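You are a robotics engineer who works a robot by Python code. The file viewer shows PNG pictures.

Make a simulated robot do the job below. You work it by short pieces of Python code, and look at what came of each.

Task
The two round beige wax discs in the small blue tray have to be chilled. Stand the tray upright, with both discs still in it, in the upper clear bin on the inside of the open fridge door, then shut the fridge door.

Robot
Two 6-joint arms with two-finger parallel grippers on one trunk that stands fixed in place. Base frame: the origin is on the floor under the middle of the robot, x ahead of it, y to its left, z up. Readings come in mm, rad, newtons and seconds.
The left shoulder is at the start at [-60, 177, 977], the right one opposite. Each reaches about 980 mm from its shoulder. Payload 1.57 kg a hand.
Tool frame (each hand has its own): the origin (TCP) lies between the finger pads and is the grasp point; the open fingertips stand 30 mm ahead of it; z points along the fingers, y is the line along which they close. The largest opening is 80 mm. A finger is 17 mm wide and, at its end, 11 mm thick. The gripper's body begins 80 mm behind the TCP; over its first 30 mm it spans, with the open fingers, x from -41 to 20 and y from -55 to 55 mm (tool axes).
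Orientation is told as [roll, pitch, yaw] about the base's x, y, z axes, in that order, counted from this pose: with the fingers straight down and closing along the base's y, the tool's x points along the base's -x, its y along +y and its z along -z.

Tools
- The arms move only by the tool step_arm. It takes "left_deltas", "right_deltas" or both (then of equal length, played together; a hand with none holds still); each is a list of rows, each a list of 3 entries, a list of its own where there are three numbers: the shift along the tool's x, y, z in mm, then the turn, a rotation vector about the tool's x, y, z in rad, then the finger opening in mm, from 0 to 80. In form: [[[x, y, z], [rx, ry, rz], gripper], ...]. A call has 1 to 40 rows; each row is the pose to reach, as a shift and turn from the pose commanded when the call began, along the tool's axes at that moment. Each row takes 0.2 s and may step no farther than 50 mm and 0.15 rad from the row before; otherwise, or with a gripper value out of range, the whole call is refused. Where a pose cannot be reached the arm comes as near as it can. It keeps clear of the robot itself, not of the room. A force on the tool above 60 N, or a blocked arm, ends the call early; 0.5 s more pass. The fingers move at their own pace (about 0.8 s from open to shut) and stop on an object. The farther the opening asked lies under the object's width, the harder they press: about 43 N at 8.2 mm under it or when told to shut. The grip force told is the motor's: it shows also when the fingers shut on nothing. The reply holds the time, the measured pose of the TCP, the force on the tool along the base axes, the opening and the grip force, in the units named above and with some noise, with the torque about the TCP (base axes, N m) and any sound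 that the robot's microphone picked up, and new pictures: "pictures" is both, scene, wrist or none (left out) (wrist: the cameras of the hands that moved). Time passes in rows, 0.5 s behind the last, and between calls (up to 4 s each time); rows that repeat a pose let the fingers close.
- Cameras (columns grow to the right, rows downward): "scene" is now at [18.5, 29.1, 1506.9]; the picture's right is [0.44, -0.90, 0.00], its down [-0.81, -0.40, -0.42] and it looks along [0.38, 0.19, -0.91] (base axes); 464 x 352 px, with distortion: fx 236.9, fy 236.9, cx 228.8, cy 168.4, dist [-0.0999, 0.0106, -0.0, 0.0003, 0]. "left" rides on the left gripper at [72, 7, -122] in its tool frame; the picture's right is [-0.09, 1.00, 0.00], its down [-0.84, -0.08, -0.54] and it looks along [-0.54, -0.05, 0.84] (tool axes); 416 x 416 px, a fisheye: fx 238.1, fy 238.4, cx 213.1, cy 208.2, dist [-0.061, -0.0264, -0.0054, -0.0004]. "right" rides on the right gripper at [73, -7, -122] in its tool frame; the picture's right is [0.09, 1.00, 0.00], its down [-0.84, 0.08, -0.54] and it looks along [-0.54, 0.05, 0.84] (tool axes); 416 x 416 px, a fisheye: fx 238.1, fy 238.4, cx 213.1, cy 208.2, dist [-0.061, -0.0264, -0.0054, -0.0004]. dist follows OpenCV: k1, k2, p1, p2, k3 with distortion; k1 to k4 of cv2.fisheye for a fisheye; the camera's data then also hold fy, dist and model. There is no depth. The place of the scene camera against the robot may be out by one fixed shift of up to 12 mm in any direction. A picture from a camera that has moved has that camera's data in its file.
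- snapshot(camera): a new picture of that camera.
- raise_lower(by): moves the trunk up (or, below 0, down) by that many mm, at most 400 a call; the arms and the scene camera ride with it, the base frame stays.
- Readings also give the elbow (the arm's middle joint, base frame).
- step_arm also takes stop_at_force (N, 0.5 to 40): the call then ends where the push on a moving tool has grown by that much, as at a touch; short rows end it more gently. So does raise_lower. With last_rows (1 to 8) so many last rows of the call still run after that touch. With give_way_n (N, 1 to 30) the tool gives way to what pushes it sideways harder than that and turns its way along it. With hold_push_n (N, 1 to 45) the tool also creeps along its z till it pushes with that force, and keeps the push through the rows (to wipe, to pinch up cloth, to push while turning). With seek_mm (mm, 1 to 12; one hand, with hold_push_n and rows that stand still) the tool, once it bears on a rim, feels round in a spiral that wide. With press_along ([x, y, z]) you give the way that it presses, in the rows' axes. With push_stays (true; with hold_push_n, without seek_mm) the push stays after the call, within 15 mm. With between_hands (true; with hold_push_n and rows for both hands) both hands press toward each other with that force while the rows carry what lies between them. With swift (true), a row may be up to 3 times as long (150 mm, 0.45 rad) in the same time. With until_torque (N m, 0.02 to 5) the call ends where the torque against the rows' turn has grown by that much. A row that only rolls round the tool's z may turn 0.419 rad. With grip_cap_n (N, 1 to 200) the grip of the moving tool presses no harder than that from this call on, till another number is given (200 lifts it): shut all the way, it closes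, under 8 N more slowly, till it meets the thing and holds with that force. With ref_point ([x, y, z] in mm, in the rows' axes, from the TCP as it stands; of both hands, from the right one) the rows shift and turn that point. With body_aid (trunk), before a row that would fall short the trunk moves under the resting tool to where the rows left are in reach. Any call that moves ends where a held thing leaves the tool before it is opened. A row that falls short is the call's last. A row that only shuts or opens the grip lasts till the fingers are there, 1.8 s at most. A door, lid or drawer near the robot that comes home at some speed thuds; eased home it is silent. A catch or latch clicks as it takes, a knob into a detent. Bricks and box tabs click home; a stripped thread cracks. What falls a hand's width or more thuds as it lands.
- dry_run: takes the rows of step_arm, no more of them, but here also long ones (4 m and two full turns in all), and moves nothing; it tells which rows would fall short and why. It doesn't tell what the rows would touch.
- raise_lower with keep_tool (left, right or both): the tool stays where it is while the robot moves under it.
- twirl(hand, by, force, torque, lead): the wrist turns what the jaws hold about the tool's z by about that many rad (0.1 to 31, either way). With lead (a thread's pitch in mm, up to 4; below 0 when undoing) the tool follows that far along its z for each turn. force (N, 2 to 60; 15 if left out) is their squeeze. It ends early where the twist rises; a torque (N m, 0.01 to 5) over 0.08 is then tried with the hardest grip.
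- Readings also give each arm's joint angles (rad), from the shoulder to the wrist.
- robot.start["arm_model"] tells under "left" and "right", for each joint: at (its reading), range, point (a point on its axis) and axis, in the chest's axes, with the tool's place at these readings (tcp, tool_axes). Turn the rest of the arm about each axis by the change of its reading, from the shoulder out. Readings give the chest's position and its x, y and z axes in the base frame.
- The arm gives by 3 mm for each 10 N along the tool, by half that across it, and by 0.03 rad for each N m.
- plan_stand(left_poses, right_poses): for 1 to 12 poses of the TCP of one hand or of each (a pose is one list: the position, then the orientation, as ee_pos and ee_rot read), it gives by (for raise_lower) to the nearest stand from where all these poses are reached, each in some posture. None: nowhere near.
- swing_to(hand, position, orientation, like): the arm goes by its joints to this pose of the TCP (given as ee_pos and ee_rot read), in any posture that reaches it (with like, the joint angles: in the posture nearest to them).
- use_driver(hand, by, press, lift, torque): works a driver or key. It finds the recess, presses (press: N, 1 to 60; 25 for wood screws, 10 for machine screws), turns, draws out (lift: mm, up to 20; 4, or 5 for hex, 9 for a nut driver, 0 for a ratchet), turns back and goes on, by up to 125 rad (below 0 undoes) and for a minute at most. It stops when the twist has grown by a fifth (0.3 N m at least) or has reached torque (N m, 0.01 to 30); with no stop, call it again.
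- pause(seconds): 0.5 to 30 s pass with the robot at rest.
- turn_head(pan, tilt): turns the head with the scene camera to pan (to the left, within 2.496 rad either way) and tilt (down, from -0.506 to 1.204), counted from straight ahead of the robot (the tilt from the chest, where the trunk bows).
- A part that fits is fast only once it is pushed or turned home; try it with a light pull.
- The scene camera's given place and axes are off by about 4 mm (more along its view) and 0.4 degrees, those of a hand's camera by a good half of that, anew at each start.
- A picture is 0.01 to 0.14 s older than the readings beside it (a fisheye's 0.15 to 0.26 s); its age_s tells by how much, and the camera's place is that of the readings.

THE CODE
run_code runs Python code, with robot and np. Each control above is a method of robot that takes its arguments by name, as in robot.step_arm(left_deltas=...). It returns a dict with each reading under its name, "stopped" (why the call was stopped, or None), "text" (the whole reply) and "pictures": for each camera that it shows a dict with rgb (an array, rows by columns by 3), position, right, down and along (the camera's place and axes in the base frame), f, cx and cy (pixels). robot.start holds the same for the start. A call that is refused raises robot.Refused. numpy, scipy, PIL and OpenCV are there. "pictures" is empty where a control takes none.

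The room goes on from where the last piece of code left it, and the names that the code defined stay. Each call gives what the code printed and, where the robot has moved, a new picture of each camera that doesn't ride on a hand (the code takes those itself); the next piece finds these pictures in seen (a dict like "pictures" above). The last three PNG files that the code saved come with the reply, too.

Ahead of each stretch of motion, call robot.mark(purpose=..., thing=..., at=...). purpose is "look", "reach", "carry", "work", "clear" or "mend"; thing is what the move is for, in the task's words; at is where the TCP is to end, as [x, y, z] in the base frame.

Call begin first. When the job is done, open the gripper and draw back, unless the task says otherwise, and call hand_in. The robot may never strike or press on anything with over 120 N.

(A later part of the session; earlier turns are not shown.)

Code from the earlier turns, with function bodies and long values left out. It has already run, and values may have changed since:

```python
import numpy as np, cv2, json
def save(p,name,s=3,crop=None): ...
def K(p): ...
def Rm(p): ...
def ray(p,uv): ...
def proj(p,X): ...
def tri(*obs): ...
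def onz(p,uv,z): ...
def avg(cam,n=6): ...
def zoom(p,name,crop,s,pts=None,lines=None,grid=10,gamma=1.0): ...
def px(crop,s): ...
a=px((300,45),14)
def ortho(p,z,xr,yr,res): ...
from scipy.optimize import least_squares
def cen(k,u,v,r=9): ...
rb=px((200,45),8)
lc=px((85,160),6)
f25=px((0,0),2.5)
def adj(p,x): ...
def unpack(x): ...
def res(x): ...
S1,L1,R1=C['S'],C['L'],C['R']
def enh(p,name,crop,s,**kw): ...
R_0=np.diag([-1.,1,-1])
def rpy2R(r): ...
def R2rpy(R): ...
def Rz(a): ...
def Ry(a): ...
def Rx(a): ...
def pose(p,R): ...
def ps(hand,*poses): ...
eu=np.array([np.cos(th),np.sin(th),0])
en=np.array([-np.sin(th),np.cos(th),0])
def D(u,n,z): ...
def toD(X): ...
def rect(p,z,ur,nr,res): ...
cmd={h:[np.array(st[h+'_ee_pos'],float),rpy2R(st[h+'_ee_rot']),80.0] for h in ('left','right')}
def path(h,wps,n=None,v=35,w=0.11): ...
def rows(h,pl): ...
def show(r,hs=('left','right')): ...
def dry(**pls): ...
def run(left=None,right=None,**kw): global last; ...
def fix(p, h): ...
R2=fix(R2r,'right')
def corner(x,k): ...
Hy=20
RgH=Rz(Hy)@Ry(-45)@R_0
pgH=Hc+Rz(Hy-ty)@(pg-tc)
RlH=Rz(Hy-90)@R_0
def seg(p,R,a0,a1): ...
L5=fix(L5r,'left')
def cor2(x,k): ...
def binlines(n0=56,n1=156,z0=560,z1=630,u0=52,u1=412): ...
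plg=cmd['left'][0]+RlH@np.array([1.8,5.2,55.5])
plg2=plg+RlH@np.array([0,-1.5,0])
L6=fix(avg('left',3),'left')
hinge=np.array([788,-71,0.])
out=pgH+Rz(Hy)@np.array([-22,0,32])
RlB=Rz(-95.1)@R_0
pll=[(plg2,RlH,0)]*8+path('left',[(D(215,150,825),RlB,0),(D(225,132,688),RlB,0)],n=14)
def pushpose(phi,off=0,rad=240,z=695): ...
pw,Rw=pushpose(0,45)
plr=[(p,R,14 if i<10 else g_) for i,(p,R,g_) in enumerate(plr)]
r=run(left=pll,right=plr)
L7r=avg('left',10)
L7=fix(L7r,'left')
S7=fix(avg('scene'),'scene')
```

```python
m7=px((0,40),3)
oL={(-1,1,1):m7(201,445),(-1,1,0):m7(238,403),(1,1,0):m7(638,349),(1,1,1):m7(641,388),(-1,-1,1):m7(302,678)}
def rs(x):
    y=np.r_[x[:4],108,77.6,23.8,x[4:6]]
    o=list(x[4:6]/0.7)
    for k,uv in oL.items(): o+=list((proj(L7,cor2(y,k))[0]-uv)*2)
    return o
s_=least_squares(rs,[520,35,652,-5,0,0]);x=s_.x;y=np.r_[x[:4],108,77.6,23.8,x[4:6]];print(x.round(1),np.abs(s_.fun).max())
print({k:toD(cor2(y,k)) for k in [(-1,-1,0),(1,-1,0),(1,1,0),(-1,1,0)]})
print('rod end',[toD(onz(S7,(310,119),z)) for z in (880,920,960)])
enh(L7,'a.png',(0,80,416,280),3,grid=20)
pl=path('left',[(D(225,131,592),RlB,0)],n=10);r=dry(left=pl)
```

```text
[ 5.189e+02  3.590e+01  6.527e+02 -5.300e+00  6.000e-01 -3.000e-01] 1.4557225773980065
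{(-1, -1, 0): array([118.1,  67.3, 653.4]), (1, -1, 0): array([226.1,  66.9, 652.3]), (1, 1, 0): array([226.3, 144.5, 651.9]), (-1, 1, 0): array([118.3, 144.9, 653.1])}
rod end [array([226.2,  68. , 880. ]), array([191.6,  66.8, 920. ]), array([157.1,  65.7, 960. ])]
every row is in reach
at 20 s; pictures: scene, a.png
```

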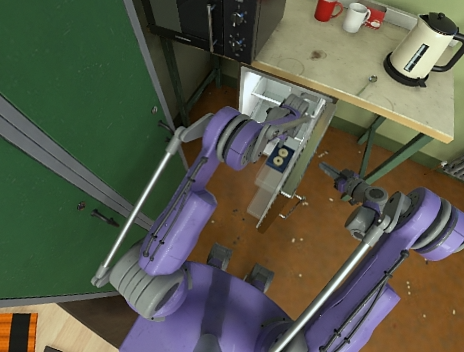

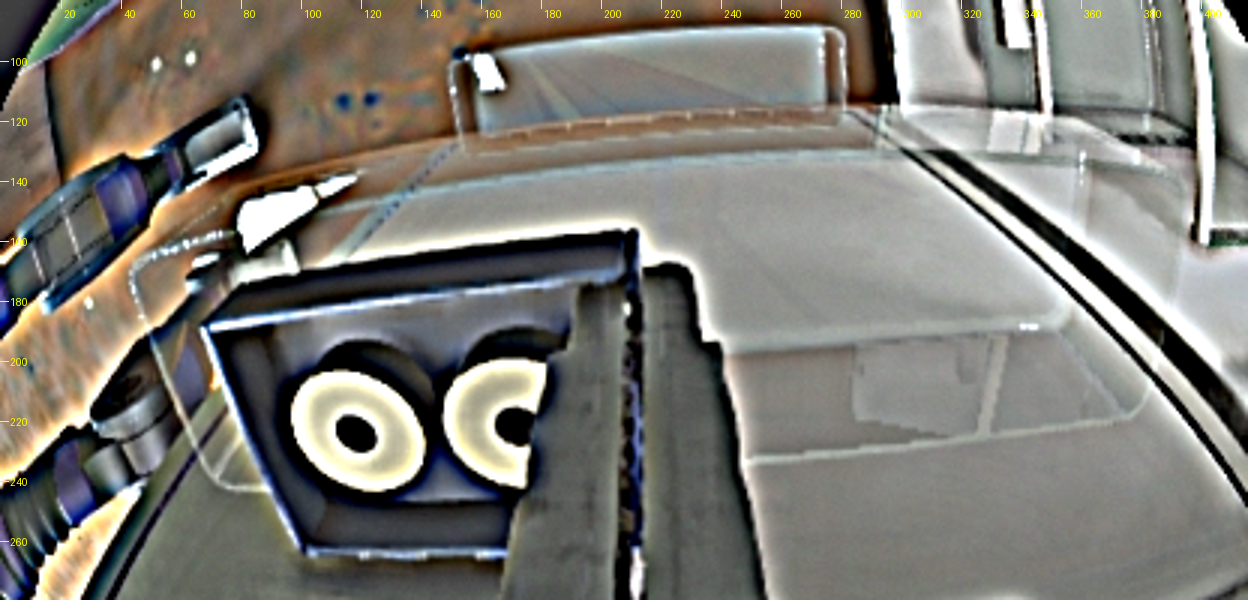

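```python
zs=[685,675,660,645,630,618,612,608,605]+list(np.arange(603,587,-1.3))
pl=[(D(225,131.5,z),RlB,0) for z in zs]
robot.mark(purpose='carry',thing='small blue tray into the upper clear bin',at=[float(x) for x in D(225,131.5,598)])
r=run(left=pl,stop_at_force=3);print(r['text'][:300])
L8=fix(avg('left',6),'left');S8=fix(avg('scene'),'scene')
zoom(L8,'a.png',(0,40,416,340),3,grid=20);zoom(S8,'c.png',(220,70,350,220),6)
```

```text
stopped: stopped in row 16 (left hand): the force on the tool changed by as much as was asked; the commanded pose now lies on the row's line, as far along as the tool got clock 25.4 chest [-88.9, 0.6, 980.5] {}
left ee_pos=[574.9, 56.3, 597.6] ee_rot=[0.001, 0.004, -1.66] wrist_force=[0.5, -0.1, 0.5] wrist_torque=[-0.02, 0.04, 0.02] gripper_width=1.9 finger_force=43.0 joint angles=[-0.183, 1.159, 0.0, 2.246, -0.031, 1.419, -1.473] elbow=[266.1, 120.9, 1064.2] | cmd [574.9  56.3 597.6] [ 1.00e-03  4.00e-03 -1.66e+00]
clock: 25.4
left_ee_pos: [574.9, 56.3, 597.6]
left_ee_rot: [0.001, 0.004, -1.66]
left_wrist_force: [0.5, -0.1, 0.5]
left_wrist_torque: [-0.02, 0.04, 0.02]
left_gripper_width: 1.9
left_finger_force: 43.0
left_joint angles: [-0.183, 1.159, 0.0, 2.246, -0.031, 1.419, -1.473]
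left_elbow: [266.1, 120.9,
at 25 s; pictures: scene, a.png, c.png
```

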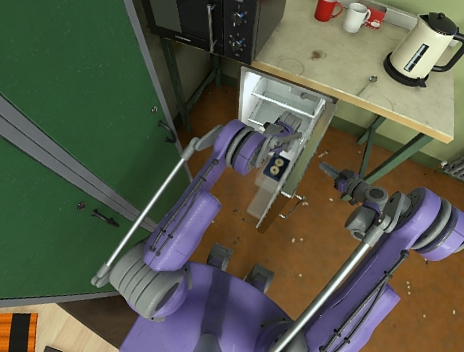

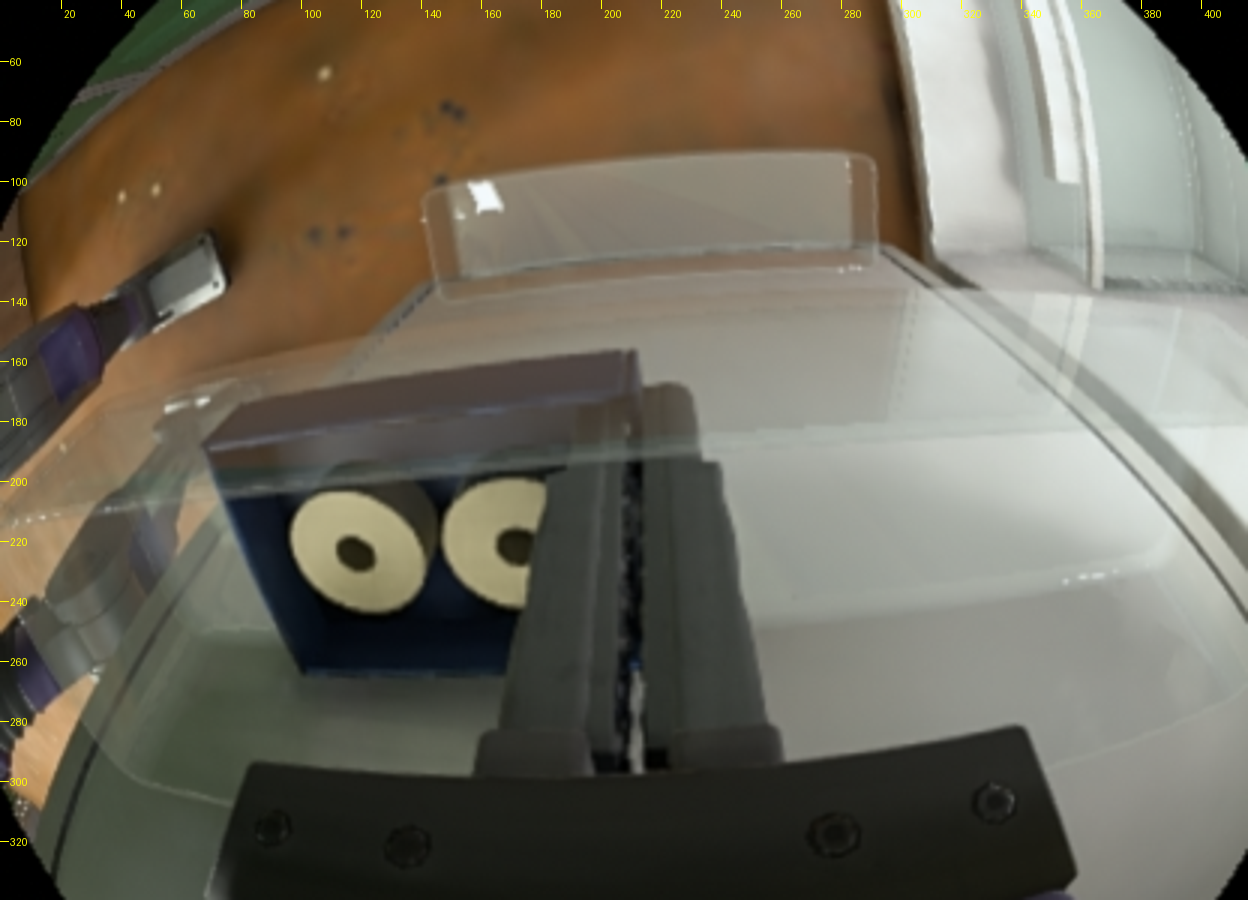

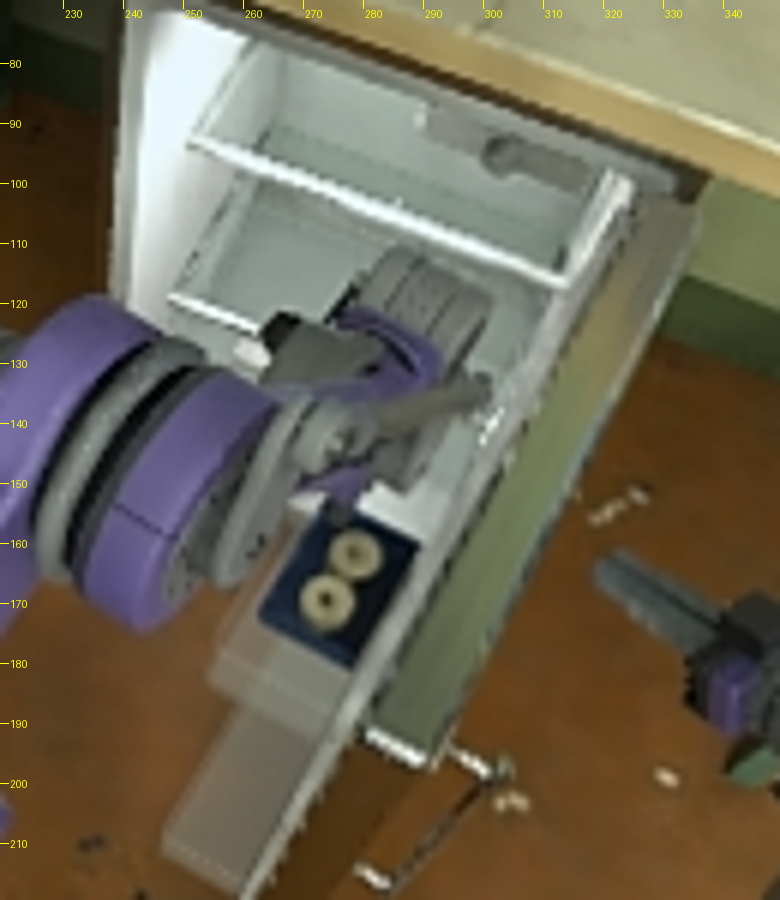

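```python
p0,Rl0,_=cmd['left'];cmd['left'][2]=12
pl=[(p0,Rl0,12)]*2+path('left',[(p0+[0,0,35],Rl0,12),(p0+[0,0,125],Rl0,12),(p0+[-40,60,270],Rl0,12),(np.array([440,225,990]),Rl0,12)],n=18)
r=dry(left=pl)
robot.mark(purpose='clear',thing='small blue tray',at=[440,225,990])
r=run(left=pl)
L9=fix(avg('left',6),'left');S9=fix(avg('scene'),'scene');R9=fix(avg('right'),'right')
zoom(L9,'a.png',(120,60,416,330),4,grid=20,lines=binlines());zoom(R9,'b.png',(0,0,416,416),2.2,grid=50);zoom(S9,'c.png',(220,50,370,240),5)
```

```text
every row is in reach
stopped: None clock 30.1 chest [-88.9, 0.5, 980.5] {}
left ee_pos=[439.2, 225.8, 987.9] ee_rot=[0.001, 0.004, -1.66] wrist_force=[-1.3, 0.3, 0.0] wrist_torque=[-0.04, -0.02, -0.01] gripper_width=11.9 finger_force=0.1 joint angles=[0.106, 0.131, 0.0, 1.681, 0.014, 1.415, -1.766] elbow=[38.3, 180.0, 1308.5] | cmd [440. 225. 990.] [ 1.00e-03  4.00e-03 -1.66e+00]
at 30 s; pictures: scene, a.png, b.png, c.png
```

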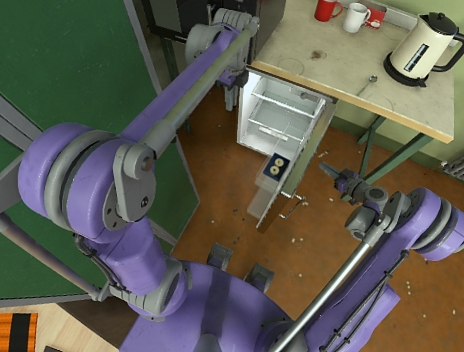

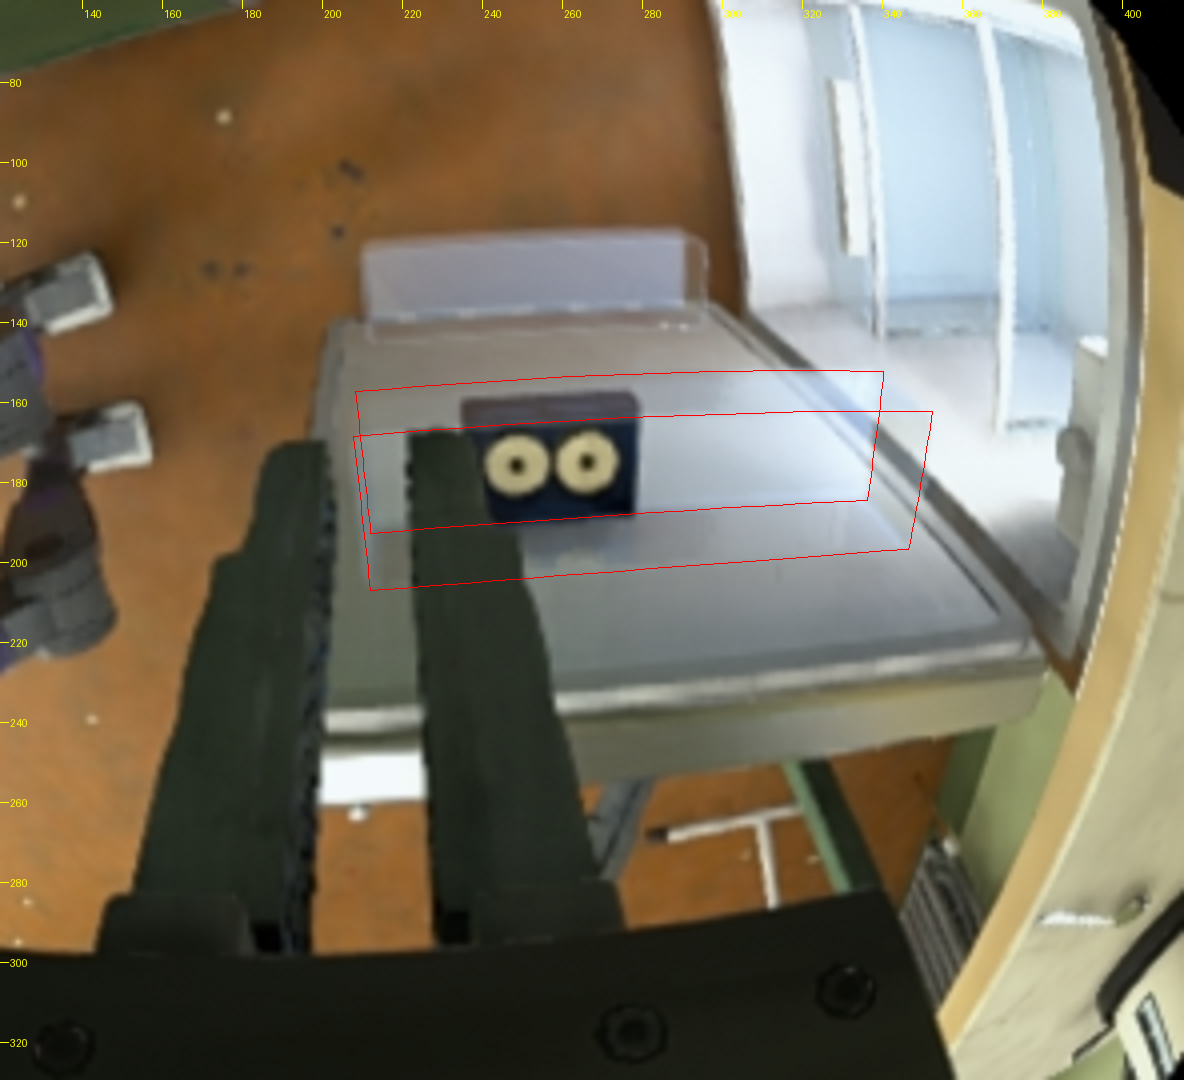

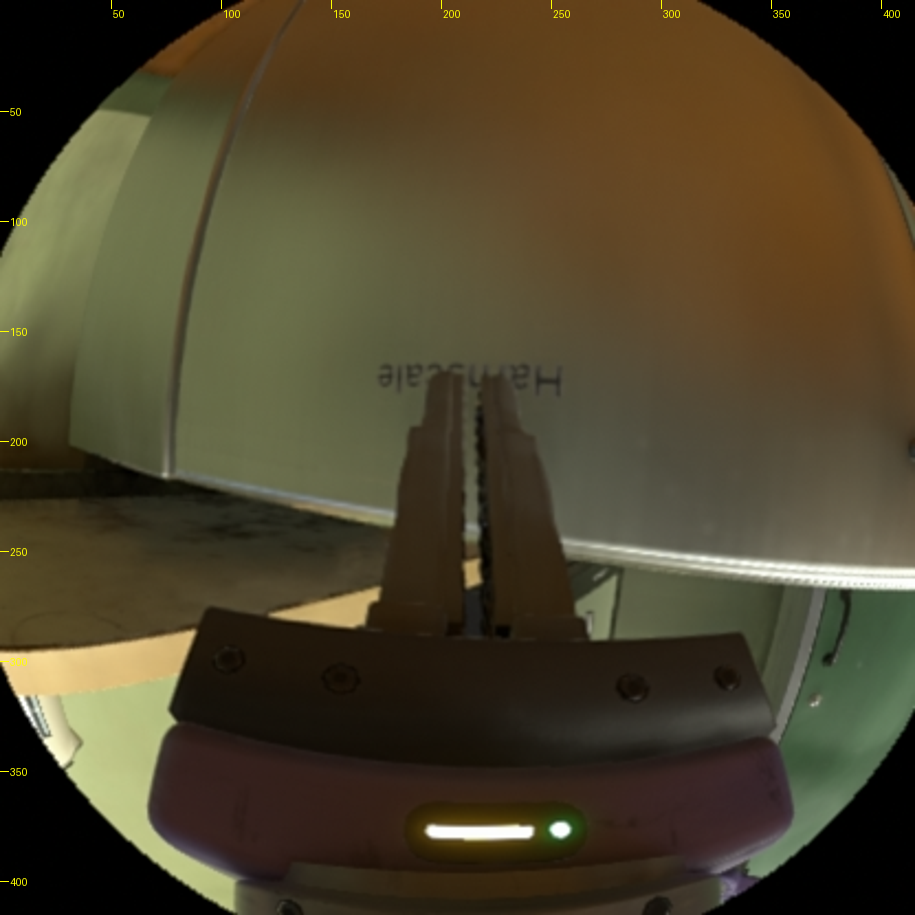

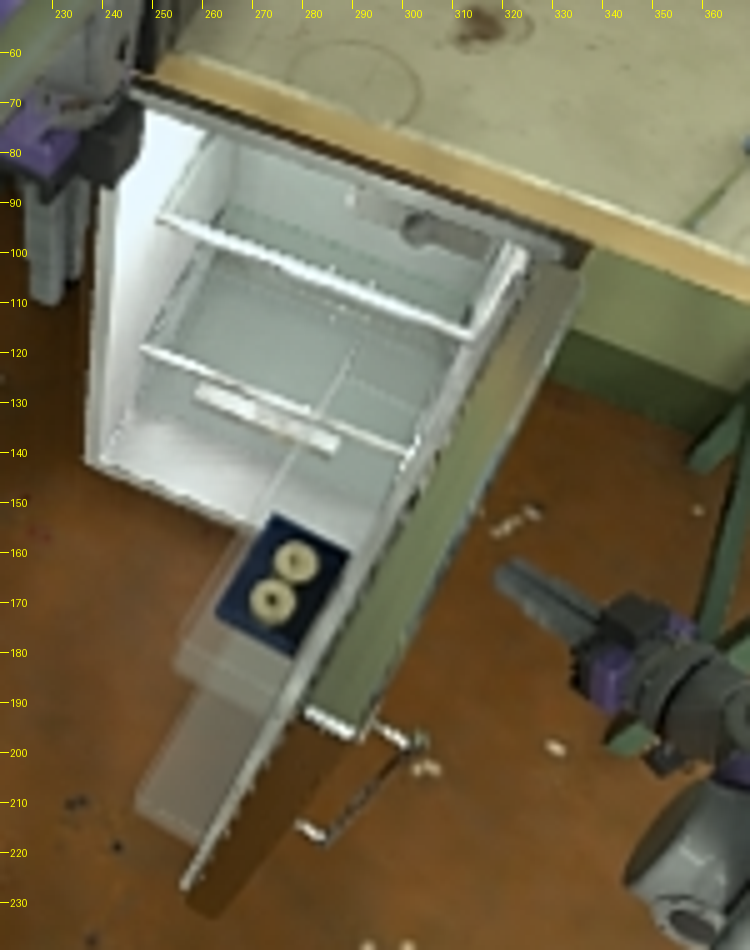

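```python
n9=px((120,60),4)
print('hinge-side top corner',tri((L9,n9(1072,655)),(R2,f25(552,182)),(S1,a(452,778))))
print('bottom left',tri((L5,f25(738,130)),(L1,lc(960,62)),(R1,rb(700,962))))
print('top left',tri((L5,f25(965,130)),(L1,lc(1112,634))))
print('door hinge-end outer',tri((L9,n9(1034,716)),(R2,f25(499,157)),(R9,px((0,0),2.2)(166,478))), 'inner',tri((L9,n9(1046,668)),(R9,px((0,0),2.2)(70,444))))
# one flowing push: distance along the way, from the stand-off to 72 degrees
rad=240;tot=45+np.radians(72)*rad
vel=np.r_[6,11,11,8,6,6,8,11,14,np.full(14,17.),15,12,9,6];d=np.cumsum(vel)*tot/vel.sum()
pl=[(*(pushpose(0,45-s) if s<45 else pushpose(np.degrees((s-45)/rad))),3) for s in d]
r=dry(right=pl);print(len(pl),pl[-1][0],tot/vel.sum())
```

```text
hinge-side top corner (array([846.7, -68.8, 731.7]), [3.1, 2.0, 4.8])
bottom left (array([846. , 368.3,  41.3]), [2.6, 3.3, 4.2])
top left (array([845.9, 366.7, 728.8]), [4.1, 4.1])
door hinge-end outer (array([809.9, -97.2, 750.4]), [0.1, 2.7, 2.7]) inner (array([ 879.2, -147.6,  706.9]), [33.8, 33.8])
every row is in reach
27 [686.9654568  148.49343219 707.63945487] 0.9600911211762331
at 30 s; pictures: scene
```

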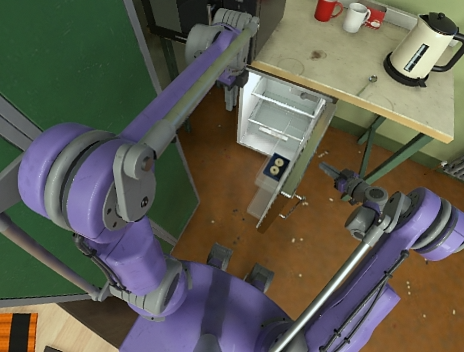

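```python
robot.mark(purpose='work',thing='fridge door',at=[float(x) for x in pl[-1][0]])
r=run(right=pl);print([l for l in r['text'].split('\n') if not l.startswith(('left','right_','chest','head','trunk'))])
L10=fix(avg('left',4),'left');S10=fix(avg('scene'),'scene')
zoom(L10,'a.png',(120,0,416,330),3.3,grid=20);zoom(S10,'c.png',(200,40,370,200),6)
```

```text
stopped: None clock 35.9 chest [-88.9, 0.6, 980.5] {}
right ee_pos=[686.8, 148.1, 707.4] ee_rot=[-0.003, -1.134, 0.355] wrist_force=[-0.8, -0.7, -0.6] wrist_torque=[0.03, 0.04, -0.05] gripper_width=3.6 finger_force=0.2 joint angles=[-0.415, 1.152, 0.0, 2.375, -0.276, 0.302, 0.232] elbow=[246.3, -52.2, 1072.1] | cmd [687.  148.5 707.6] [ 0.    -1.136  0.354]
['clock: 35.9', "right joints allow a turn about the tool's z of: [2.793, -3.142]"]
at 36 s; pictures: scene, a.png, c.png
```

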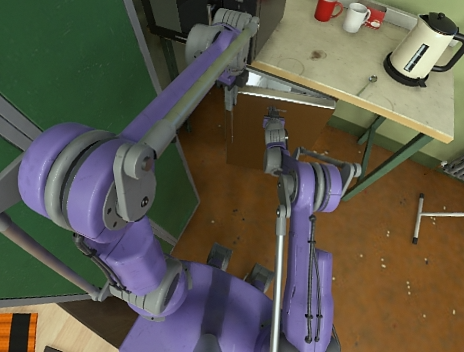

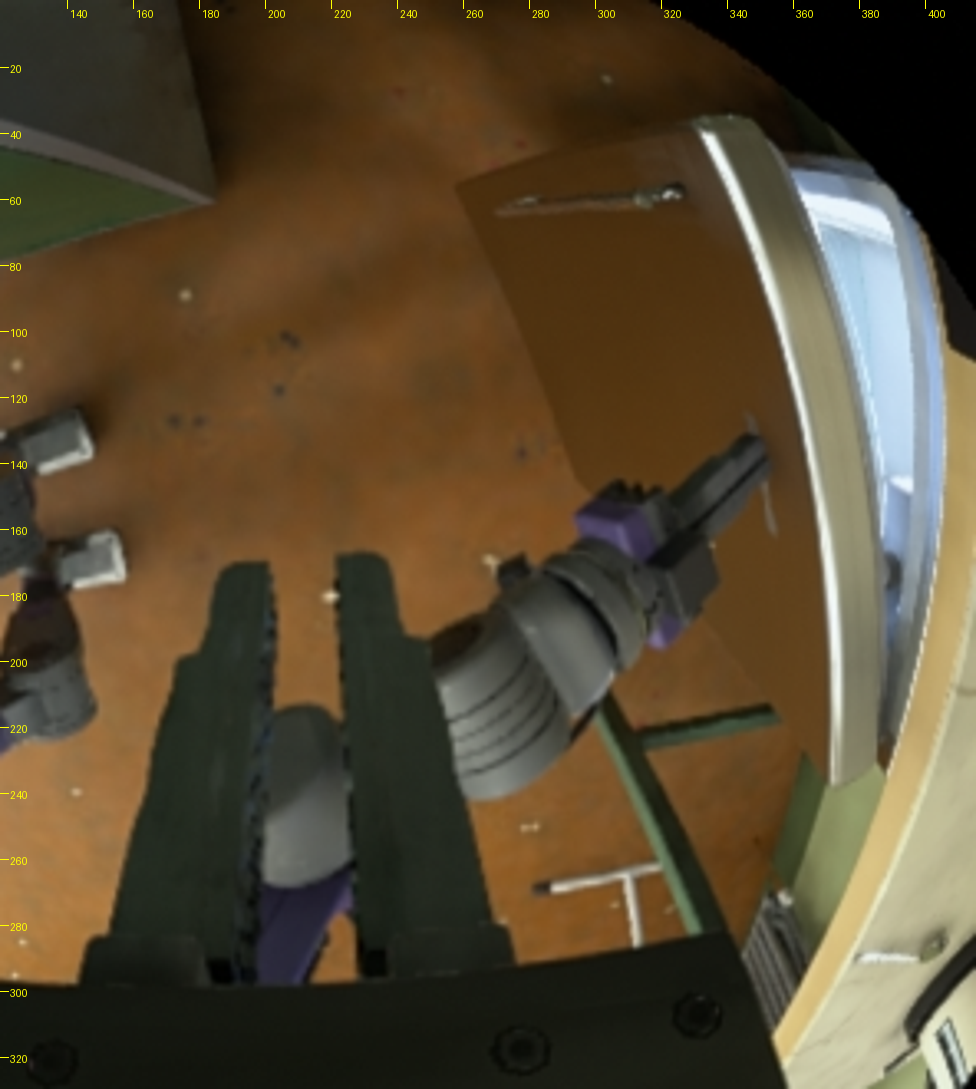

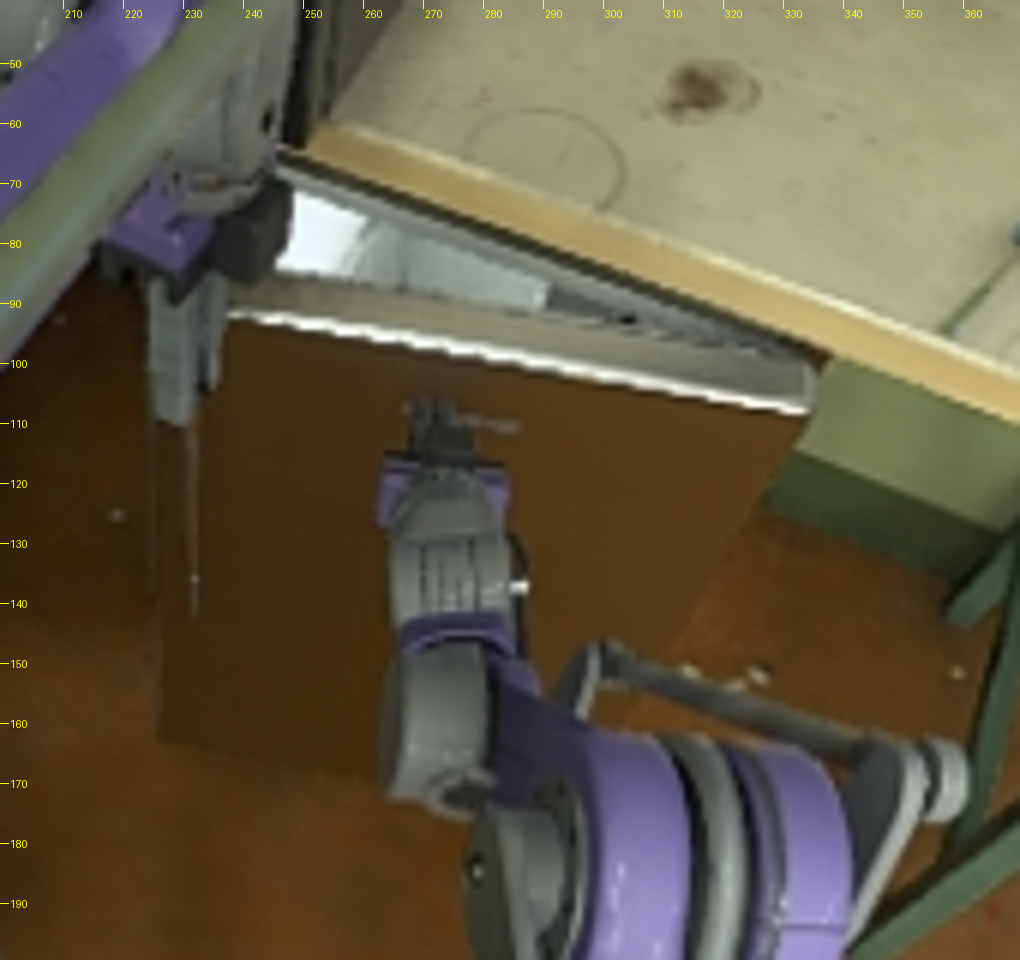

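```python
c10=px((200,40),6)
print([onz(S10,c10(*q),750) for q in [(230,314),(520,362),(806,410)]])
p1,R1_,_=cmd['right'];tip1=p1+30*R1_[:,2];print(tip1)
xs=list(np.arange(tip1[0]+4,772,4.8))+list(np.arange(774,803,2.0))
pl=[(p1+[x-tip1[0],-6*(x-tip1[0])/80,0],R1_,3) for x in xs]
print(len(pl));r=dry(right=pl)
```

```text
[array([677.5, 304. , 750. ]), array([729.7, 106.4, 750. ]), array([783.7, -86. , 750. ])]
[712.48784529 157.919559   695.        ]
27
every row is in reach
at 36 s; pictures: scene
```

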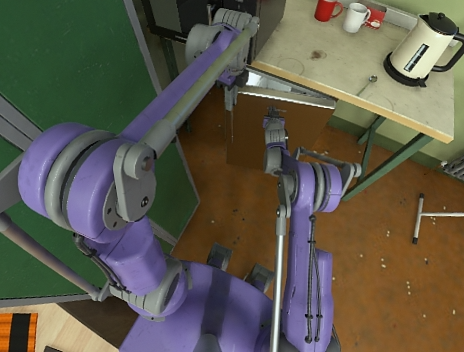

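```python
robot.mark(purpose='work',thing='fridge door',at=[float(x) for x in p1+[73,-6,0]])
r=run(right=pl,stop_at_force=10);print([l for l in r['text'].split('\n') if not l.startswith(('left','right_','chest','head','trunk'))])
L11=fix(avg('left',4),'left');S11=fix(avg('scene'),'scene')
zoom(L11,'a.png',(220,0,416,280),4,grid=20);zoom(S11,'c.png',(200,40,370,200),6)
```

```text
stopped: stopped in row 16 (right hand): the force on the tool changed by as much as was asked; the commanded pose now lies on the row's line, as far along as the tool got clock 39.6 chest [-89.1, 0.6, 980.5] {'heard': 'click'}
right ee_pos=[746.6, 141.2, 706.9] ee_rot=[-0.002, -1.129, 0.351] wrist_force=[-4.2, -1.8, -2.7] wrist_torque=[0.0, 0.12, -0.06] gripper_width=4.0 finger_force=0.0 joint angles=[-0.372, 1.265, 0.0, 2.182, -0.133, 0.3, 0.084] elbow=[259.3, -57.8, 1030.5] | cmd [746.6 141.2 706.9] [-0.002 -1.129  0.351]
['clock: 39.6', "right joints allow a turn about the tool's z of: [2.967, -3.142]", 'heard: click', "stopped in row 16 (right hand): the force on the tool changed by as much as was asked; the commanded pose now lies on the row's line, as far along as the tool got"]
at 40 s; pictures: scene, a.png, c.png
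```

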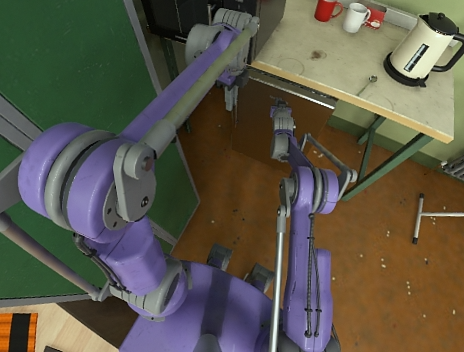

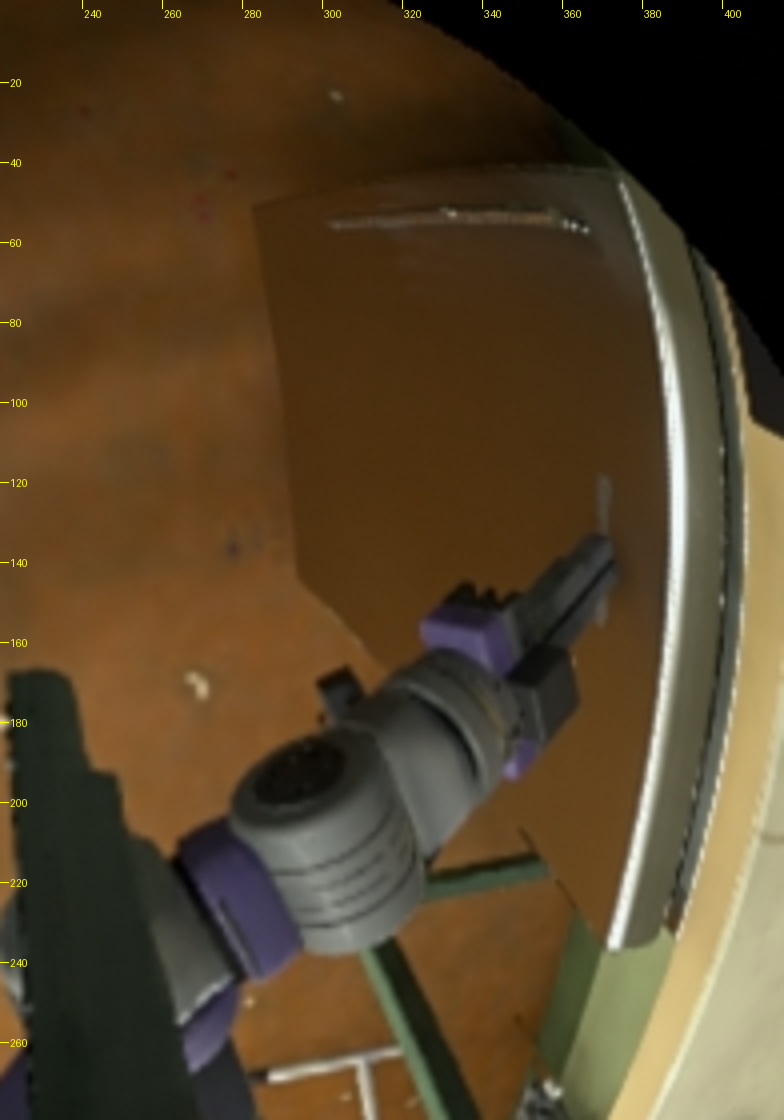

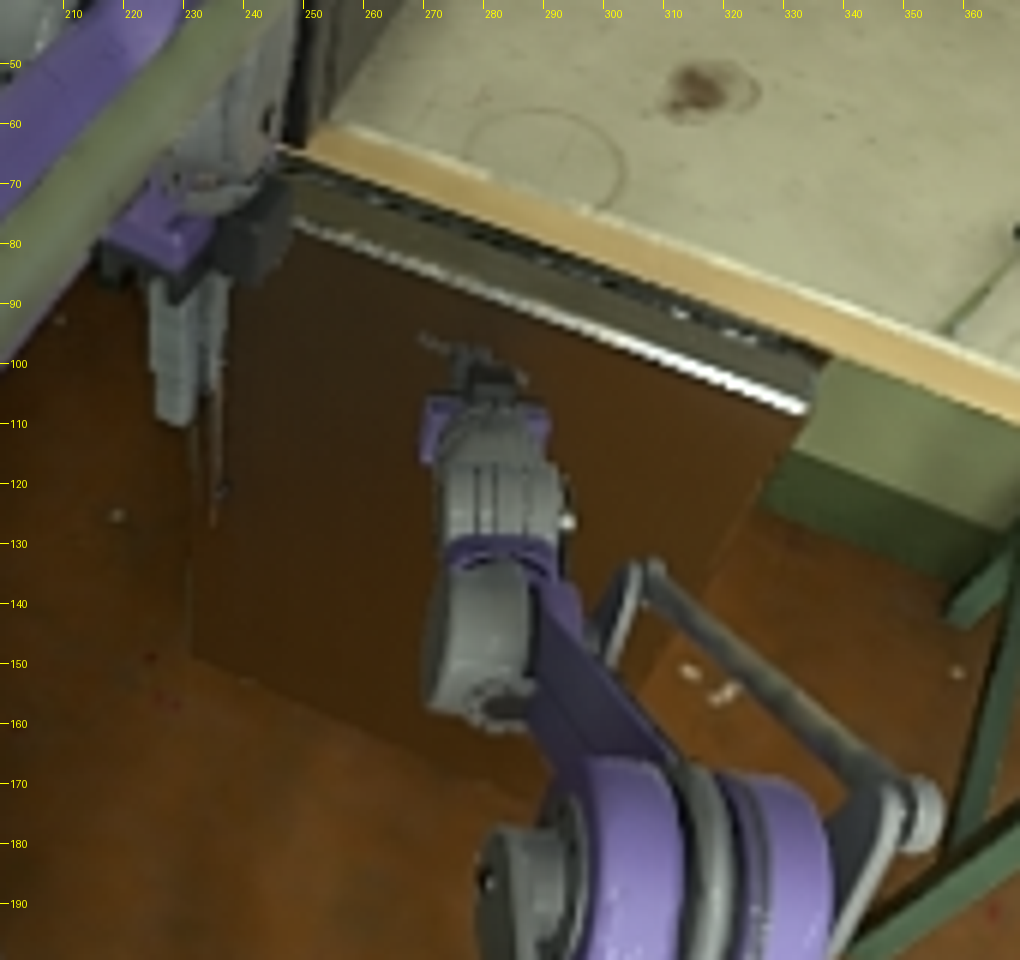

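```python
print('door edge',[onz(S11,c10(*q),750) for q in [(298,221),(540,306),(803,410)]])
print('bench edge',[onz(S11,c10(*q),883) for q in [(345,128),(610,216),(1010,376)]])
p1,R1_,_=cmd['right'];pe=np.array([540,-30,810.])
plr=path('right',[(p1-50*R1_[:,2],R1_,3),(pe,R1_,80)])
pll=[(cmd['left'][0],cmd['left'][1],80)]*len(plr)
r=dry(left=pll,right=plr)
robot.mark(purpose='clear',thing='fridge door',at=[float(x) for x in pe])
r=run(left=pll,right=plr)
S12=fix(avg('scene'),'scene');R12=avg('right',2)
zoom(S12,'c.png',(200,40,370,200),6);zoom(R12,'a.png',(0,0,416,416),2.2,grid=50)
```

```text
door edge [array([782. , 298.6, 750. ]), array([785.5, 111.5, 750. ]), array([782.8, -84.1, 750. ])]
bench edge [array([738.6, 257.6, 883. ]), array([743.2,  82.3, 883. ]), array([ 737.1, -171.8,  883. ])]
every row is in reach
stopped: None clock 42.4 chest [-89.0, 0.6, 980.5] {}
left ee_pos=[439.4, 226.0, 987.9] ee_rot=[0.001, 0.004, -1.66] wrist_force=[-0.1, -0.2, 0.1] wrist_torque=[0.0, -0.02, 0.03] gripper_width=79.7 finger_force=0.1 joint angles=[0.106, 0.133, 0.0, 1.681, 0.014, 1.415, -1.766] elbow=[38.3, 180.0, 1308.5] | cmd [440. 225. 990.] [ 1.00e-03  4.00e-03 -1.66e+00]
right ee_pos=[539.9, -30.7, 810.6] ee_rot=[0.0, -1.133, 0.352] wrist_force=[0.1, 0.7, 0.7] wrist_torque=[-0.01, 0.0, 0.02] gripper_width=78.0 finger_force=0.0 joint angles=[-0.185, 0.614, 0.0, 2.723, 0.456, 0.328, -0.534] elbow=[177.1, -140.8, 1222.5] | cmd [540. -30. 810.] [-0.002 -1.129  0.351]
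at 42 s; pictures: scene, c.png, a.png
```

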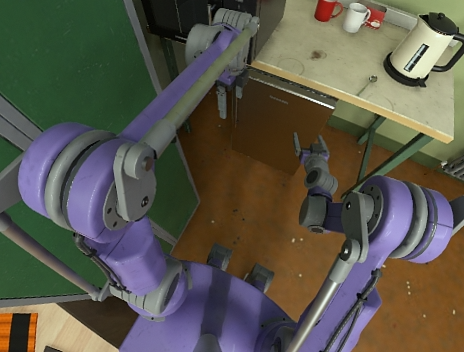

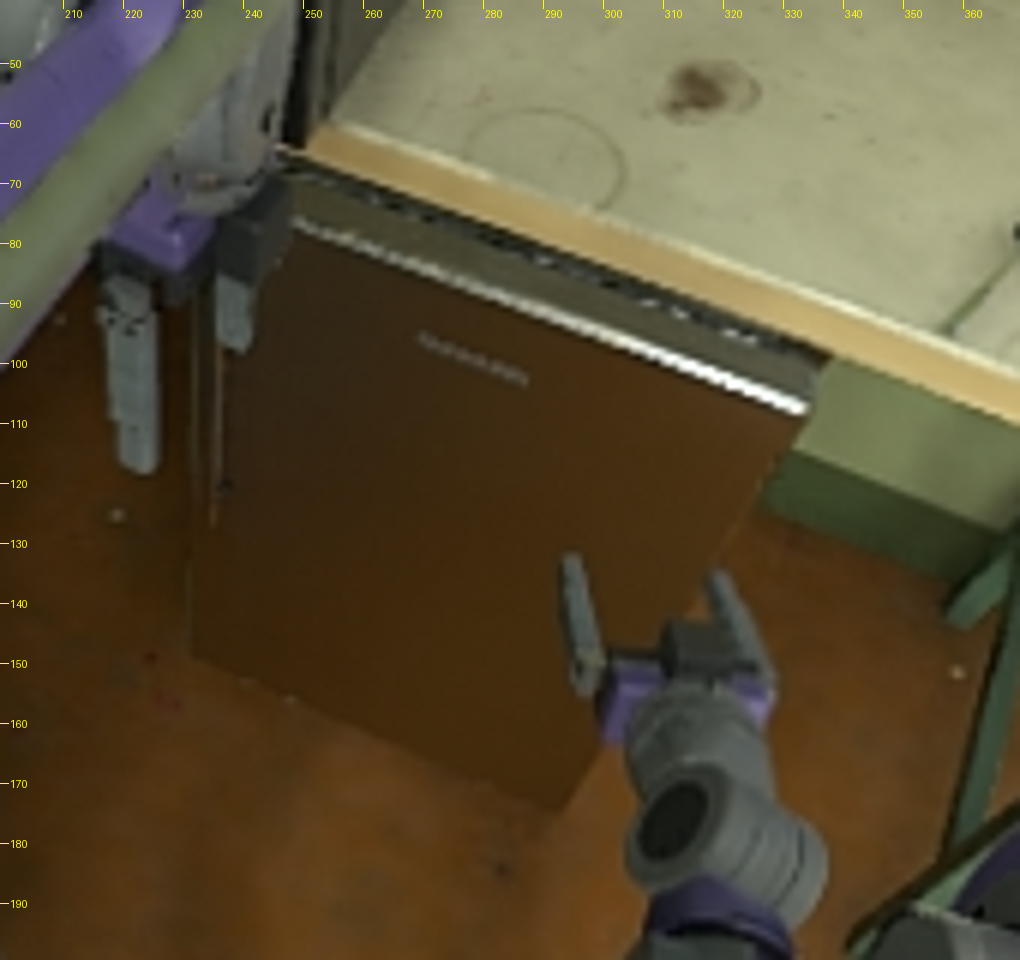

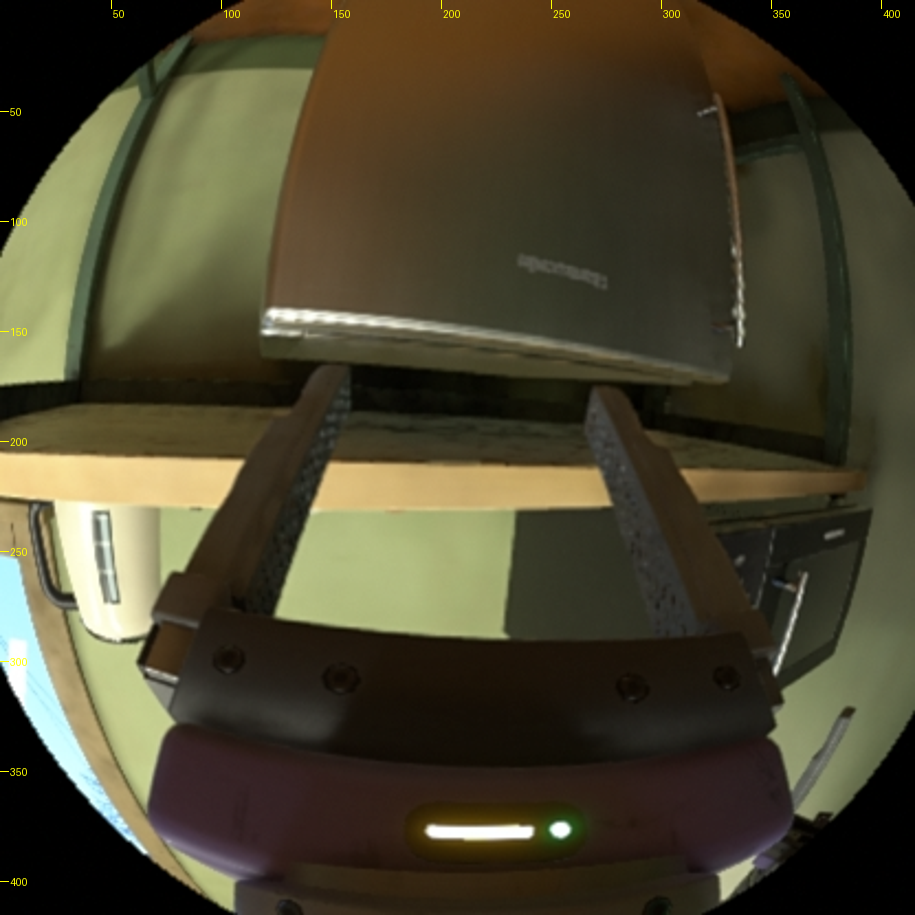

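Request:
hand_in()

```text
Handed in.
```

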